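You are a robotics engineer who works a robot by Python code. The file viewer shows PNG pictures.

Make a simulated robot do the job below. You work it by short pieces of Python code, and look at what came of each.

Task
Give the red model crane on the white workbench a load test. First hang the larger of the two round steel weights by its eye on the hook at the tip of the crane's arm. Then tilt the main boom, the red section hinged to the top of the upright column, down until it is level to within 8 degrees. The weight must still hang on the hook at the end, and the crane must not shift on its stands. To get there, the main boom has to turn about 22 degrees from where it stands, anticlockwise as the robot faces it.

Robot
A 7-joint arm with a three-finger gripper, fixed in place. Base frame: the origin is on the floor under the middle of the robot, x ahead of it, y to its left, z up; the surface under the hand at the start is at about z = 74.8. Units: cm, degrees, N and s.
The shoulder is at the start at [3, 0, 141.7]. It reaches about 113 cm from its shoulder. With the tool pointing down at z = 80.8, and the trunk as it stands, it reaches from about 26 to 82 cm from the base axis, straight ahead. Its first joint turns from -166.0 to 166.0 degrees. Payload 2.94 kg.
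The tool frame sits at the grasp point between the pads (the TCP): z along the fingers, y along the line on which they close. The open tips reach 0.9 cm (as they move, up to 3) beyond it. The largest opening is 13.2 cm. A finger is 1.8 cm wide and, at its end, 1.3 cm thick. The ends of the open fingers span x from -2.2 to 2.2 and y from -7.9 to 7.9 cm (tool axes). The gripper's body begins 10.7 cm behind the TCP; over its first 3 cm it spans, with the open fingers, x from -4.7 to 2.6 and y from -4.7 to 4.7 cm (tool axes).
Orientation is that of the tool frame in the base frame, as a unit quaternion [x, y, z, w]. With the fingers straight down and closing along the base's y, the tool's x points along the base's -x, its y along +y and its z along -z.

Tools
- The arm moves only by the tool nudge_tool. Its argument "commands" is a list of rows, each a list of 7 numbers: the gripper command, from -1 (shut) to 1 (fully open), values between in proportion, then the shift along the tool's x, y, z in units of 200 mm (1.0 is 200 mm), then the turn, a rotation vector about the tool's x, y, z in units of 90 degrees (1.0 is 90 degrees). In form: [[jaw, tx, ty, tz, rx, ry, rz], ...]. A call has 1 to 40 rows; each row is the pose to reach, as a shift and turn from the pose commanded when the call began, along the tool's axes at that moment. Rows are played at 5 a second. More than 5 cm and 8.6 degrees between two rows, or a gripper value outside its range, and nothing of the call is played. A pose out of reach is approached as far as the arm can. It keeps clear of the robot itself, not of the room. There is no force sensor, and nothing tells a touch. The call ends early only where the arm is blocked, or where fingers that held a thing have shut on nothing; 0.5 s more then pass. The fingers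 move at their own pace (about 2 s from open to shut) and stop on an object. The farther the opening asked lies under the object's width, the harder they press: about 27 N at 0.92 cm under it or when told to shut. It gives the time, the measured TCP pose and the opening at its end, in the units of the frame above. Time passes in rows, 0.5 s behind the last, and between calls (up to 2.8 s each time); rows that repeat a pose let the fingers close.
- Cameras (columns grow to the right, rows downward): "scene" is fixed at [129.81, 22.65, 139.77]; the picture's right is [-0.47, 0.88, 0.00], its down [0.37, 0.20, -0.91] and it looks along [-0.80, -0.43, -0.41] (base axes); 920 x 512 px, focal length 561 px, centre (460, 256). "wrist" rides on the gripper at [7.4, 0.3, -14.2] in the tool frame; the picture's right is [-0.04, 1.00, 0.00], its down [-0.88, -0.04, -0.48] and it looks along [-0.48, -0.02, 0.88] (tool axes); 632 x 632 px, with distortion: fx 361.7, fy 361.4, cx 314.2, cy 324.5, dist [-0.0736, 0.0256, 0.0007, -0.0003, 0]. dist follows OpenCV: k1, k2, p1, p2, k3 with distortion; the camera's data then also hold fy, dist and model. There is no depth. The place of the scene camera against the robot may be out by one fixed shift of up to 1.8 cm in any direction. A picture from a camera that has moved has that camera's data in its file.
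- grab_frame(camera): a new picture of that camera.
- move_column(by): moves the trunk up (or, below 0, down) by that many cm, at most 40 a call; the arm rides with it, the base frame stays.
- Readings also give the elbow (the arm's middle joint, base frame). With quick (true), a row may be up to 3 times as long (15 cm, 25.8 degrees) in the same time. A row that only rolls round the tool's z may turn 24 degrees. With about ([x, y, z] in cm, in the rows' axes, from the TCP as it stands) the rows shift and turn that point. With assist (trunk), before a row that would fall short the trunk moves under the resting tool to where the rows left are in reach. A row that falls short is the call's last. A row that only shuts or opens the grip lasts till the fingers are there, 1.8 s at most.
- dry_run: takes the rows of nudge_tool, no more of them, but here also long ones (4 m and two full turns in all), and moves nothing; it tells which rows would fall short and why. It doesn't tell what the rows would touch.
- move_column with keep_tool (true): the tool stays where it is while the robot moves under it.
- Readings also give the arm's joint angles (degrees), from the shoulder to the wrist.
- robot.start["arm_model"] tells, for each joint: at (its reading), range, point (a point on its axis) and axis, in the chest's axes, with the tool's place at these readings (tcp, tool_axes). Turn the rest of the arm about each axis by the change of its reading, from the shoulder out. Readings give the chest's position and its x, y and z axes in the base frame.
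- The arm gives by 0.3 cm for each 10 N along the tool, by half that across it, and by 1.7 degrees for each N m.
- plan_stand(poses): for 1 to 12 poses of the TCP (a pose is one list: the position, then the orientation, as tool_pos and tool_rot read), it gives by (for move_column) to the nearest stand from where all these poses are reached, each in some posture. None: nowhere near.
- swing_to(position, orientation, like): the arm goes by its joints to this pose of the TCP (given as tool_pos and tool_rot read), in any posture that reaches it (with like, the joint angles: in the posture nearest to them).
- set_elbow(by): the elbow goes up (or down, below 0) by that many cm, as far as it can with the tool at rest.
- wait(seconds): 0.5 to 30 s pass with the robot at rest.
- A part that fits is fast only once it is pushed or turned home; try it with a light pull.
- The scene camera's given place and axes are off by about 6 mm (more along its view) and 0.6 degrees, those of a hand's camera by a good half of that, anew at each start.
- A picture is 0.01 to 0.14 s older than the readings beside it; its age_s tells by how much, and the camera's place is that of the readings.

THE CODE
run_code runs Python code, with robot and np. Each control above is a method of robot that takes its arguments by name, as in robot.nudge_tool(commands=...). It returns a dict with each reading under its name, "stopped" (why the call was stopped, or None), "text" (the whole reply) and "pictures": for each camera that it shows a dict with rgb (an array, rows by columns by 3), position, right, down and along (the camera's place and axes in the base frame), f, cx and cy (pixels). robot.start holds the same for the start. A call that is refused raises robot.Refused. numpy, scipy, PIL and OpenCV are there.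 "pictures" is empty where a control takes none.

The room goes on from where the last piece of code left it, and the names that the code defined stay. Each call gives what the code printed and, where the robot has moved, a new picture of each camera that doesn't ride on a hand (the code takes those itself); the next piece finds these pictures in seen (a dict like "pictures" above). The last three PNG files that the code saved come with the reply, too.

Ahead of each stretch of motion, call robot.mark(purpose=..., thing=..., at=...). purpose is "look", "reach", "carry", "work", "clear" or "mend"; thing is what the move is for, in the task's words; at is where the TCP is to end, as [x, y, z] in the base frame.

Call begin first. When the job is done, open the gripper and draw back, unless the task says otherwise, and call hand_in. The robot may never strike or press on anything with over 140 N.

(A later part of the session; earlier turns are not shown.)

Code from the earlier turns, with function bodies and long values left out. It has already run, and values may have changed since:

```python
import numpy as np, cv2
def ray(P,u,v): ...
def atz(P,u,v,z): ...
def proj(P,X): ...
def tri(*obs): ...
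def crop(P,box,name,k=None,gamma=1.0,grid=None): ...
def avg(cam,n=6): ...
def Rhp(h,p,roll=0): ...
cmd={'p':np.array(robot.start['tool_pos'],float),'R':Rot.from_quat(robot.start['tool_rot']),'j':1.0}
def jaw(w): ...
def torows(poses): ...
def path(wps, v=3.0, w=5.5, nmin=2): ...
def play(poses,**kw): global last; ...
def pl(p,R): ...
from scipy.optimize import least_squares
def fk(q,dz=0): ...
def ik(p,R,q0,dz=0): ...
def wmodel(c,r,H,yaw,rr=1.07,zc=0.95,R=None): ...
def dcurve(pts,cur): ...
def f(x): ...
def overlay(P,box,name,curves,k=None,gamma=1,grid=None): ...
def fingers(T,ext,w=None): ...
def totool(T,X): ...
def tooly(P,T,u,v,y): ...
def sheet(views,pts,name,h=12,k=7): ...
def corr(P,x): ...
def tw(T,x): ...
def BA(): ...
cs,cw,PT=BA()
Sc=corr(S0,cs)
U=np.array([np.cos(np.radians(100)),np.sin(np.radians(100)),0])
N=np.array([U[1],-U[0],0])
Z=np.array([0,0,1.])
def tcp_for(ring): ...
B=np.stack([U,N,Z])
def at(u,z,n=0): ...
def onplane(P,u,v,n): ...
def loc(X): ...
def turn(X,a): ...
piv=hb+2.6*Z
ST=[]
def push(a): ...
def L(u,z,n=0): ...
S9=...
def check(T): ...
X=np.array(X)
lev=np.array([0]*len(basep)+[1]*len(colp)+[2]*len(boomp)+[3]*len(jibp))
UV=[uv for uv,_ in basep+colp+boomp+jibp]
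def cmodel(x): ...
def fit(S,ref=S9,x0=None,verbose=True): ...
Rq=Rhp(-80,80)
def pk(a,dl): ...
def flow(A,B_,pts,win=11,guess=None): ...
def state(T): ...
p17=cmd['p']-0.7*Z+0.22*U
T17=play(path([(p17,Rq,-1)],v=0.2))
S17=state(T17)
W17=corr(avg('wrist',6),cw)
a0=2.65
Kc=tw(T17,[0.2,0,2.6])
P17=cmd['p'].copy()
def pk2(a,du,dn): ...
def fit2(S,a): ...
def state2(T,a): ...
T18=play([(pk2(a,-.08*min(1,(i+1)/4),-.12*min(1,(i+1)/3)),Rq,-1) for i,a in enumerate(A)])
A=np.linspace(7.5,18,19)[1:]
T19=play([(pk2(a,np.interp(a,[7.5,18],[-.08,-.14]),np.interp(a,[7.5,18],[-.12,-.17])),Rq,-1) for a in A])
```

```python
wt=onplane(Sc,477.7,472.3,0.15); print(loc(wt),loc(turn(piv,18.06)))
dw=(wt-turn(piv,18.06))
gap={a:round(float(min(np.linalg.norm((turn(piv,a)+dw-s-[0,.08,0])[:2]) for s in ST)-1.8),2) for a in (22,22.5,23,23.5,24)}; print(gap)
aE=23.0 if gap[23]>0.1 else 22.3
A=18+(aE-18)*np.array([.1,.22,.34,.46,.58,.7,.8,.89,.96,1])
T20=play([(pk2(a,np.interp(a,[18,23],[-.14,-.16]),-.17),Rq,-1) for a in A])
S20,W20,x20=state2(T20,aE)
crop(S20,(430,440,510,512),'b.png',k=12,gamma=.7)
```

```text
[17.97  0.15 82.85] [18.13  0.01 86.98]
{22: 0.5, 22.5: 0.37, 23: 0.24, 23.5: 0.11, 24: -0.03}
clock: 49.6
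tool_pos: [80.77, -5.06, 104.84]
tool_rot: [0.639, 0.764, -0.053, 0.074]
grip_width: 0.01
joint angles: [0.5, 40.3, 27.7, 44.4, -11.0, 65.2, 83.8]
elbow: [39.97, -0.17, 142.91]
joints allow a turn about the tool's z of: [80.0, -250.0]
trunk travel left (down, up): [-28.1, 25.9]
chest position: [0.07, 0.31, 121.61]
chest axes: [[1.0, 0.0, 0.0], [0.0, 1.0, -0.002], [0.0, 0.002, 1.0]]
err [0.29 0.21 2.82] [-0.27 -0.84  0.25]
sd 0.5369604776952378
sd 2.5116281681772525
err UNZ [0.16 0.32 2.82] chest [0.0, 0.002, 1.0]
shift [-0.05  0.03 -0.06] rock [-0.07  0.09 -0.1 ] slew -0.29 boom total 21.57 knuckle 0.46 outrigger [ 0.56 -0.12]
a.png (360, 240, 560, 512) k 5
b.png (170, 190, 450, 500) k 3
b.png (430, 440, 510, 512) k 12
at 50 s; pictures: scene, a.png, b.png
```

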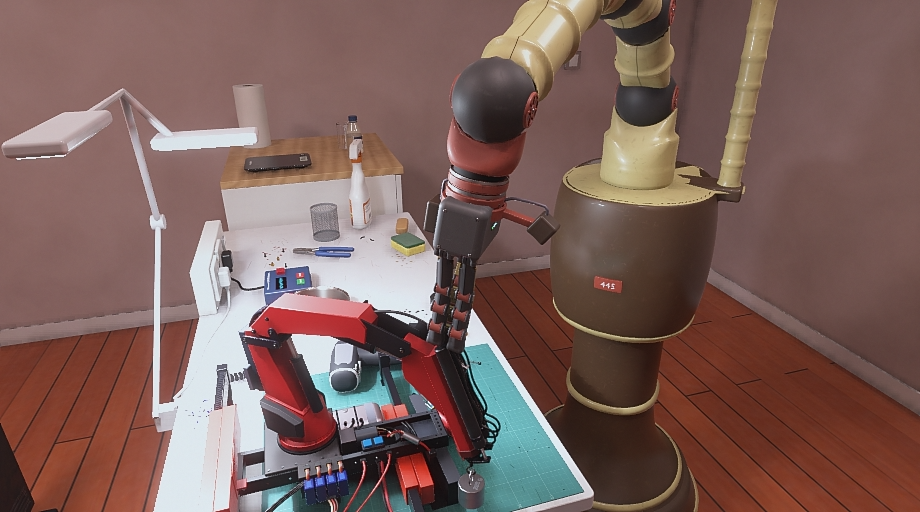

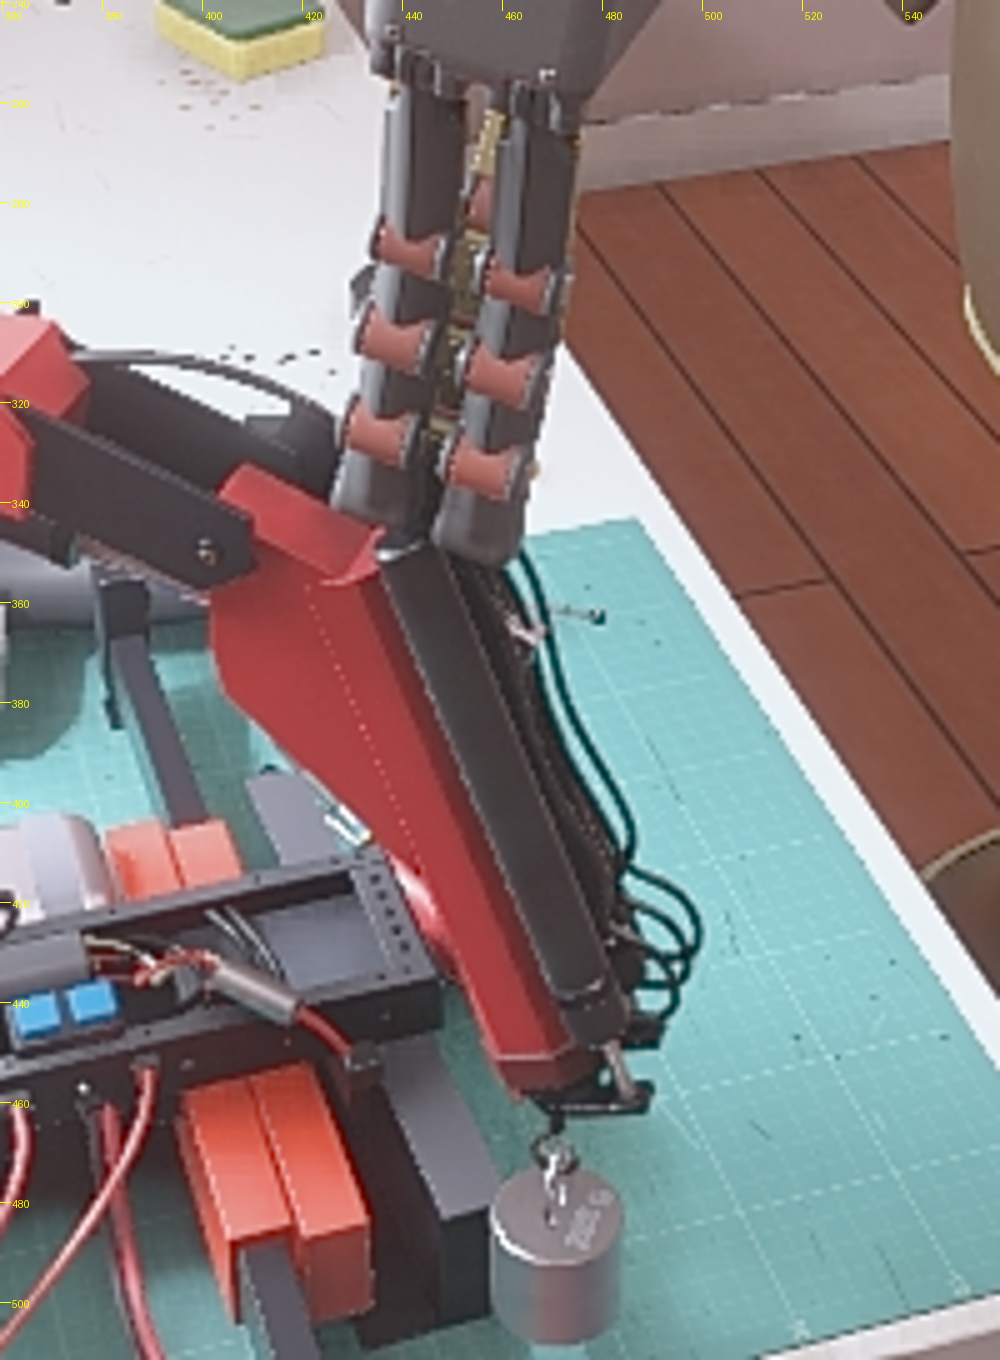

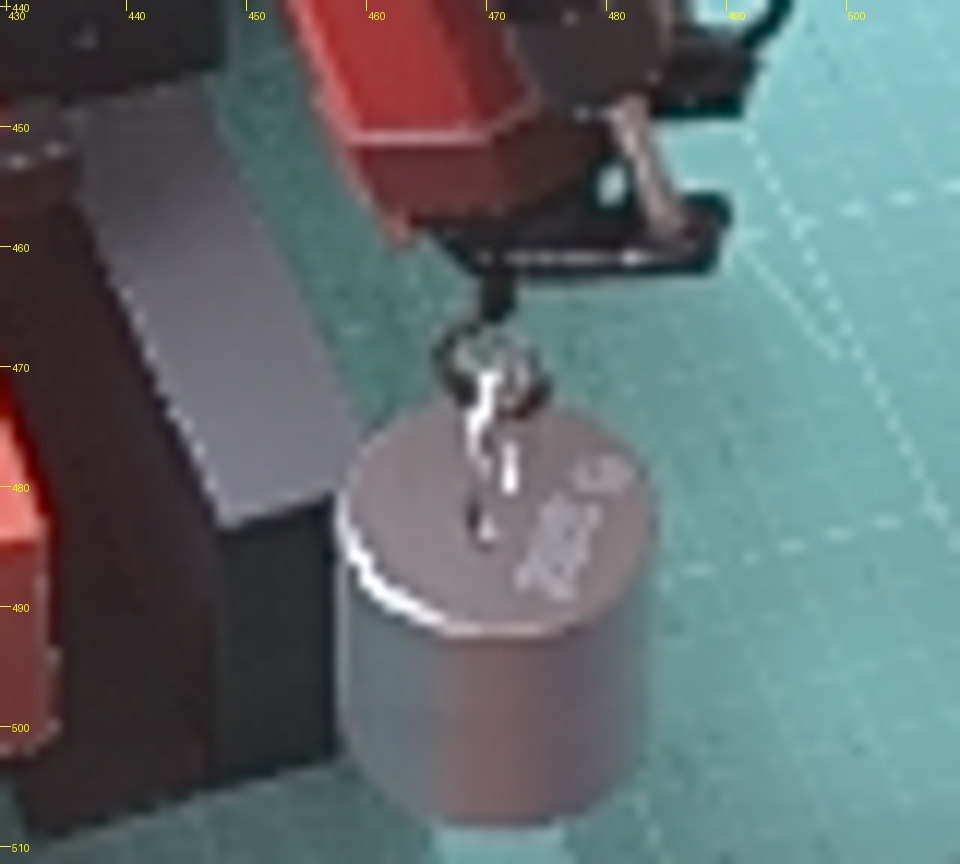

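```python
p0=cmd['p'].copy(); e=2.8*Z+0.3*N+0.05*U
up=[(p0+e*t,Rq,-1) for t in (.1,.25,.45,.65,.85,1.05)]+[(p0+e+1.0*Z,Rq,-1)]
pend=p0+e+np.array([-6,2,15.])
save=dict(cmd); cmd.update(p=up[-1][0])
ps=up+path([(p0+e+6*Z,Rq,-.6),(pend,Rq,1.0)],v=1.9); cmd.update(save)
d=robot.dry_run(commands=torows(ps))['text']; print(d)
if 'every row' in d:
    robot.mark(purpose='clear',thing='main boom',at=pend.round(1).tolist())
    T21=play(ps)
    S21,W21,x21=state2(T21,21.2)
    crop(S21,(230,270,430,380),'a.png',k=7,gamma=.8,grid=10)
    crop(S21,(430,440,510,512),'b.png',k=12,gamma=.7)
    crop(W21,(0,0,632,632),'c.png',k=2,gamma=.7)
```

```text
every row is in reach
clock: 53.5
tool_pos: [74.63, -3.09, 119.83]
tool_rot: [0.64, 0.763, -0.058, 0.068]
grip_width: 13.1
joint angles: [-1.3, 23.5, 27.9, 52.8, -10.5, 74.2, 84.0]
elbow: [31.77, 0.5, 152.95]
joints allow a turn about the tool's z of: [90.0, -250.0]
trunk travel left (down, up): [-28.1, 25.9]
chest position: [0.7, 0.11, 121.56]
chest axes: [[1.0, 0.0, -0.0061], [0.0, 1.0, -0.0009], [0.0061, 0.0009, 1.0]]
err [-0.13  0.08  0.01] [-0.27  0.04  0.01]
sd 0.5373975296725454
sd 2.4163560454088295
err UNZ [ 0.1  -0.12  0.01] chest [0.0061, 0.0009, 1.0]
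shift [0.02 0.09 0.  ] rock [ 0.01  0.01 -0.15] slew -0.35 boom total 21.33 knuckle -0.27 outrigger [ 0.6  -0.01]
a.png (360, 240, 560, 512) k 5
b.png (170, 190, 450, 500) k 3
a.png (230, 270, 430, 380) k 7
b.png (430, 440, 510, 512) k 12
c.png (0, 0, 632, 632) k 2
at 53 s; pictures: scene, a.png, b.png, c.png
```

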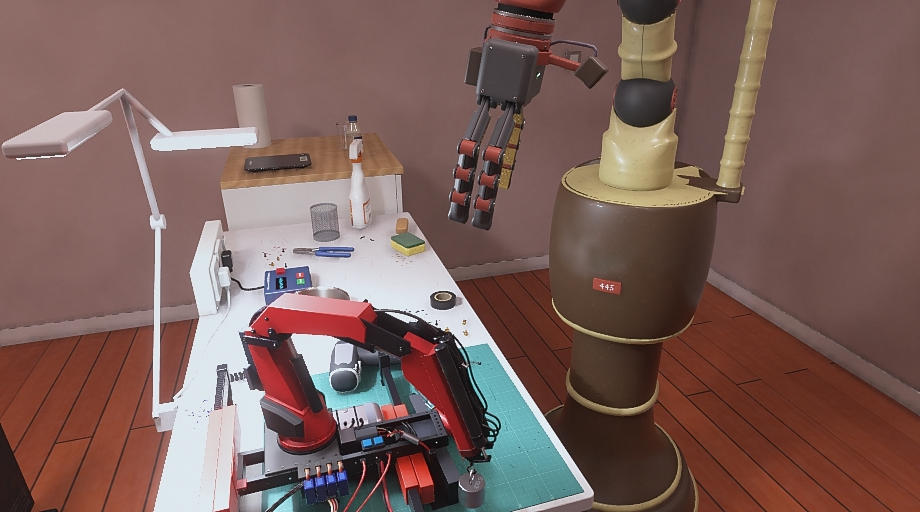

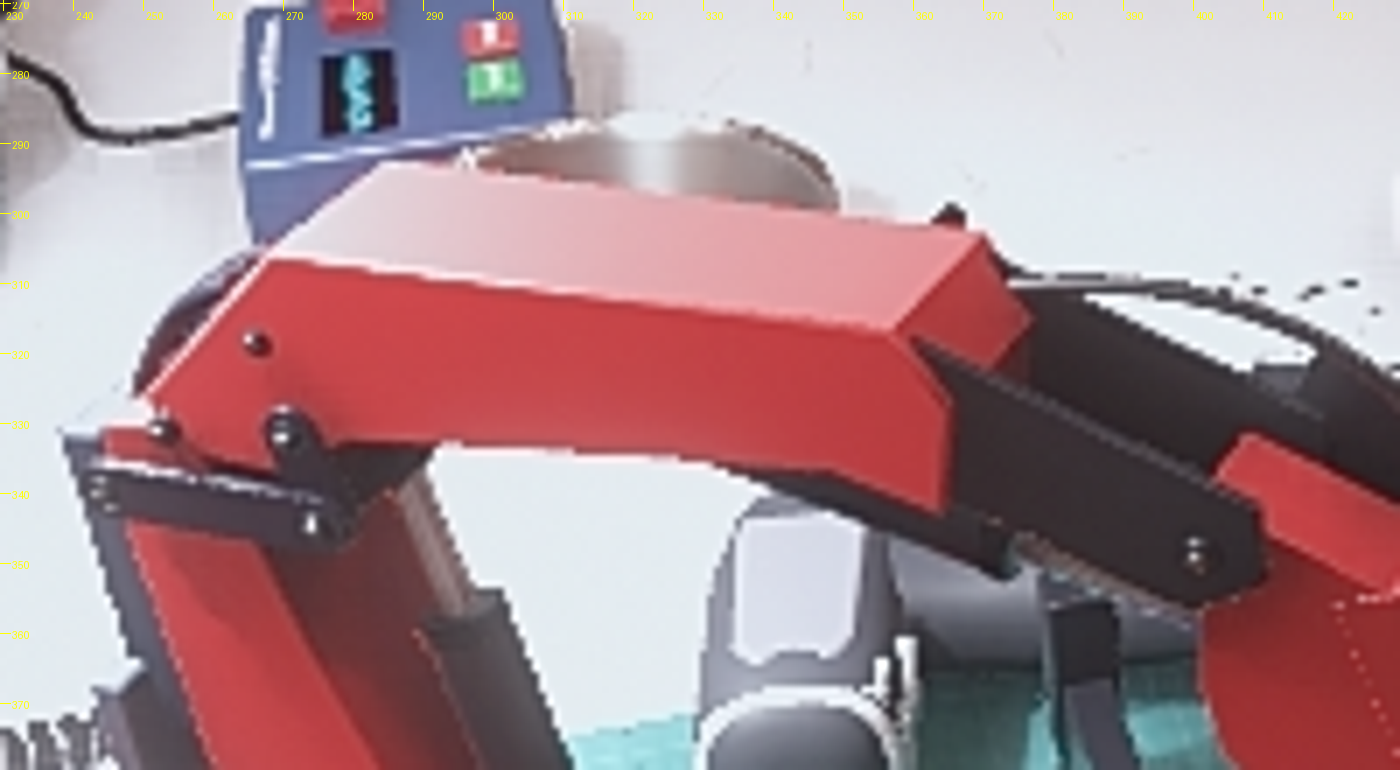

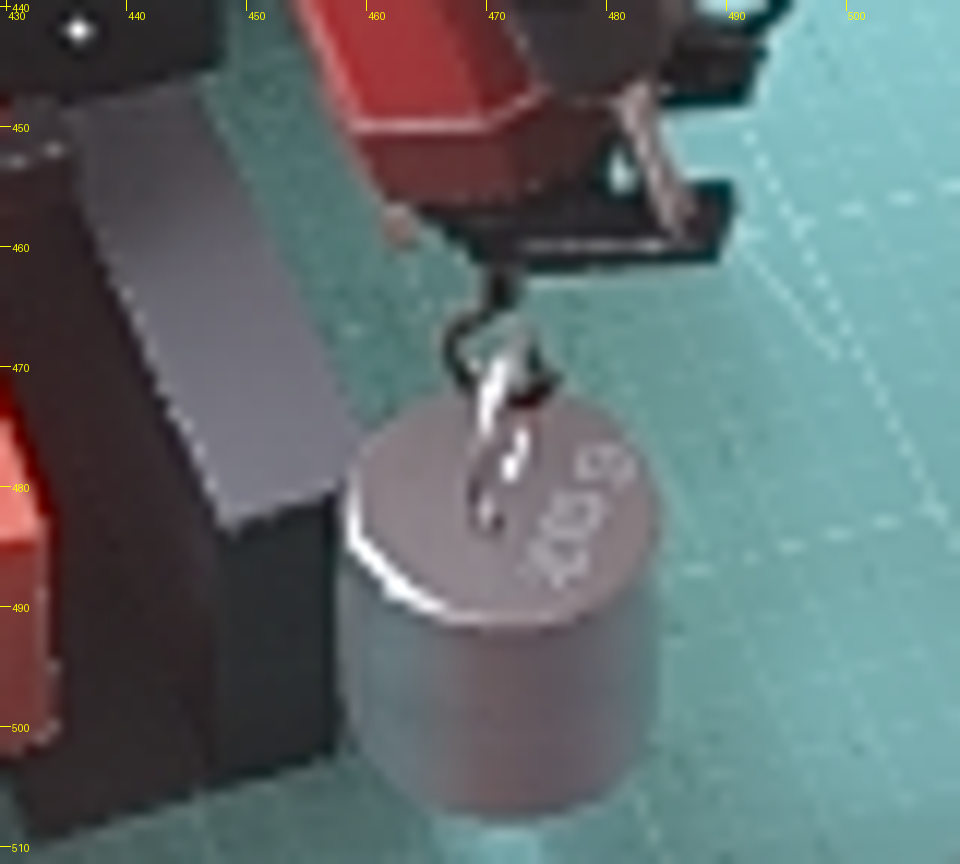

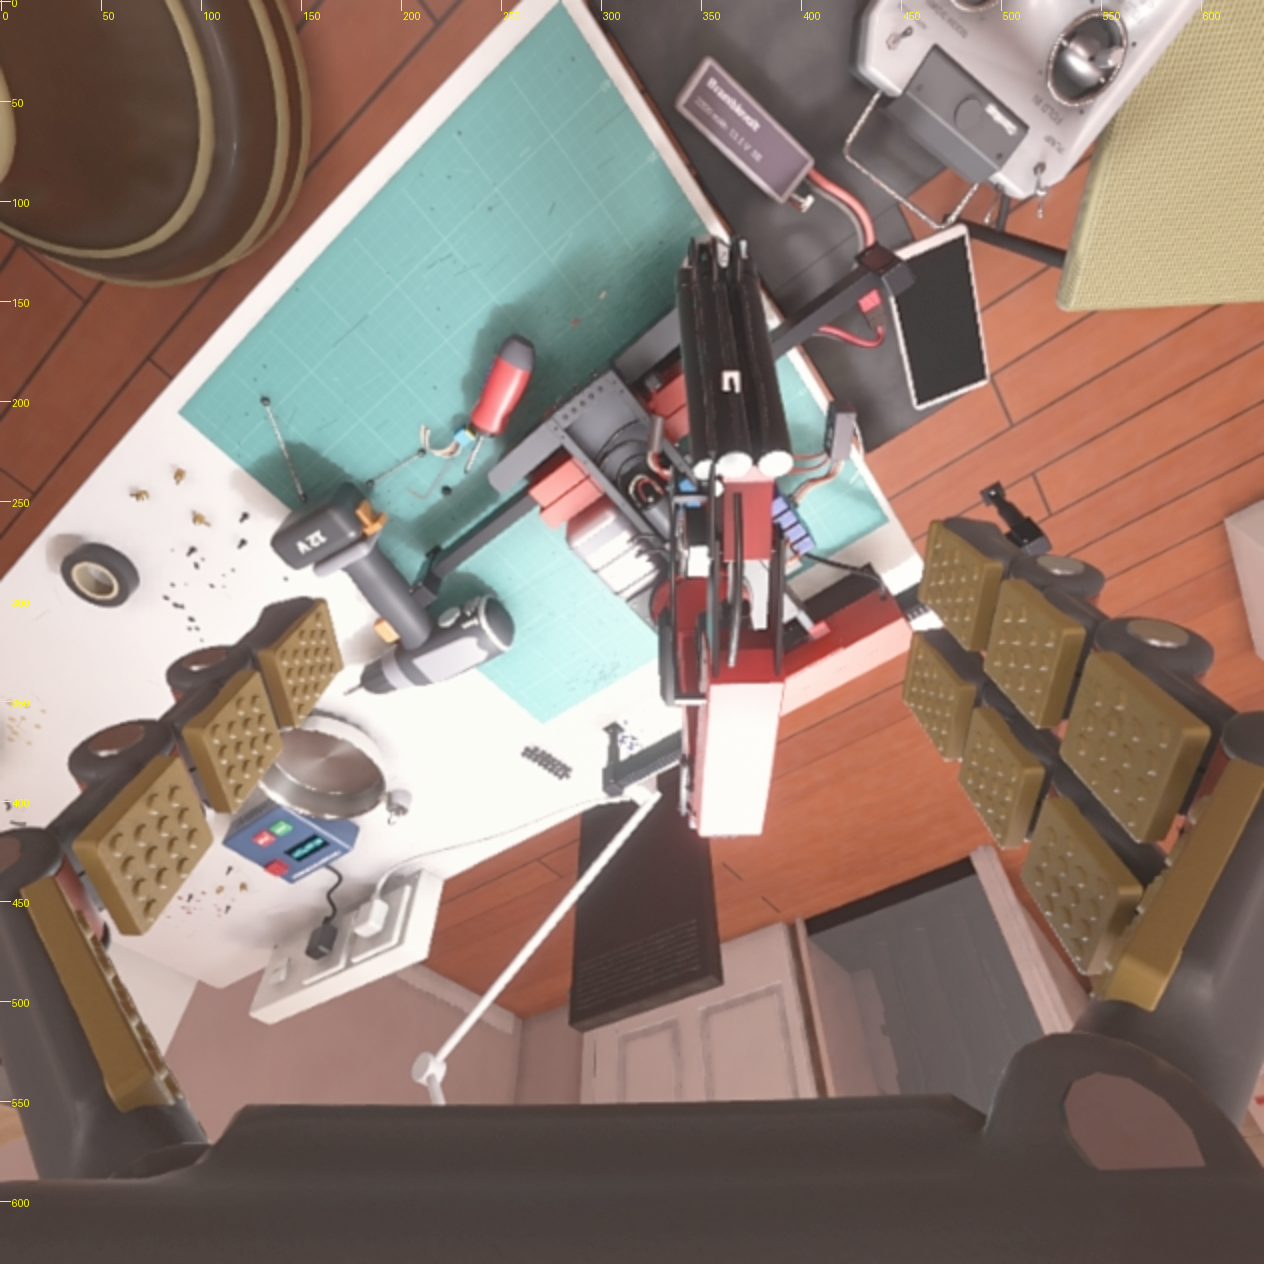

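```python
r=robot.wait(seconds=2.0); S22=corr(avg('scene',4),cs); fit2(S22,21.3)
print('change',flow(S21,S22,[(399,348),(487,459),(356,317),(222,366)],13).round(2).tolist())
def slope(a,b): return round(float(np.degrees(np.arctan2(b[2]-a[2],np.linalg.norm((b-a)[:2])))),1)
a,_=tri((S21,267.3,306.3),(W21,380,416)); b,_=tri((S21,357.3,316.8),(W21,390.5,340.5)); print('top face',a,b,slope(a,b))
print('hinge to knuckle',slope(onplane(Sc,253,330.5,2.0),onplane(Sc,400.5,348.5,2.0)))
wt=onplane(Sc,471.3,481.8,0.15); print('weight top',wt.round(2),'bottom above mat',round(wt[2]-3.1-74.88,2),'gap to stand',round(min(np.linalg.norm((wt-s-[0,.08,0])[:2]) for s in ST)-1.8,2))
crop(S22,(180,250,620,512),'a.png',k=3)
```

```text
sd 0.6030081995405085
shift [0.02 0.09 0.  ] rock [ 0.01  0.02 -0.15] slew -0.36 boom total 21.32 knuckle -0.39 outrigger [ 0.6  -0.02]
change [[0.019999999552965164, -0.18000000715255737], [0.10000000149011612, -0.12999999523162842], [-0.029999999329447746, -0.05000000074505806], [-0.0, -0.0]]
top face [ 86.64 -28.51 104.51] [ 84.38 -15.76 105.21] 3.1
hinge to knuckle 3.7
weight top [80.12 -2.37 80.87] bottom above mat 2.89 gap to stand 0.59
a.png (180, 250, 620, 512) k 3
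at 55 s; pictures: scene, a.png
```

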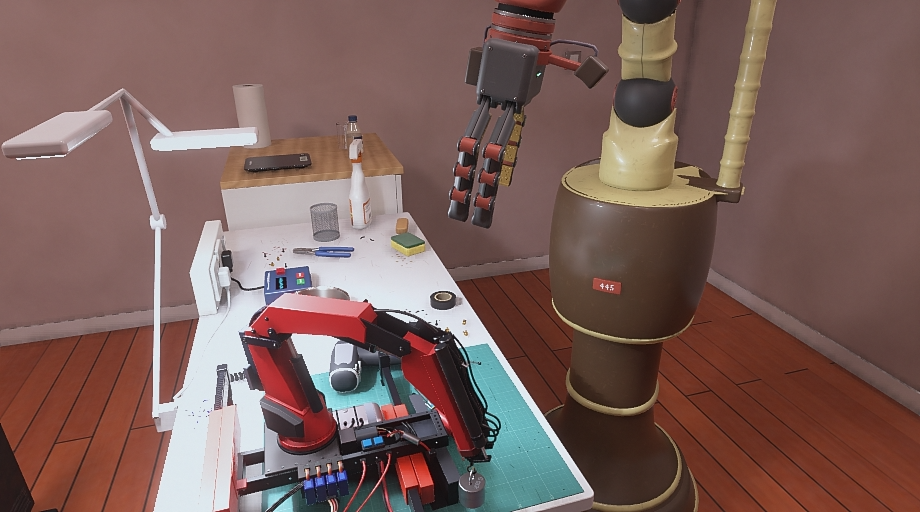

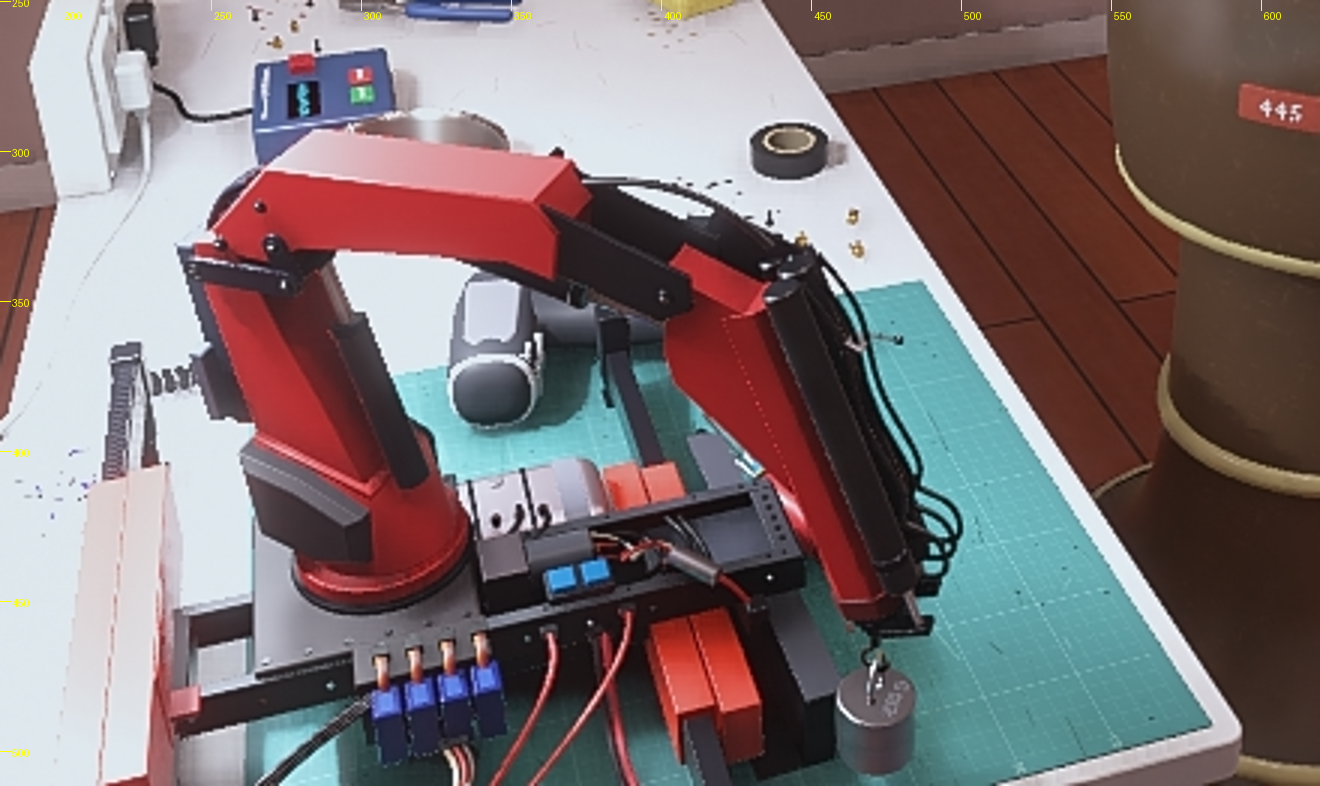

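Request:
hand_in()

```text
Handed in.
```

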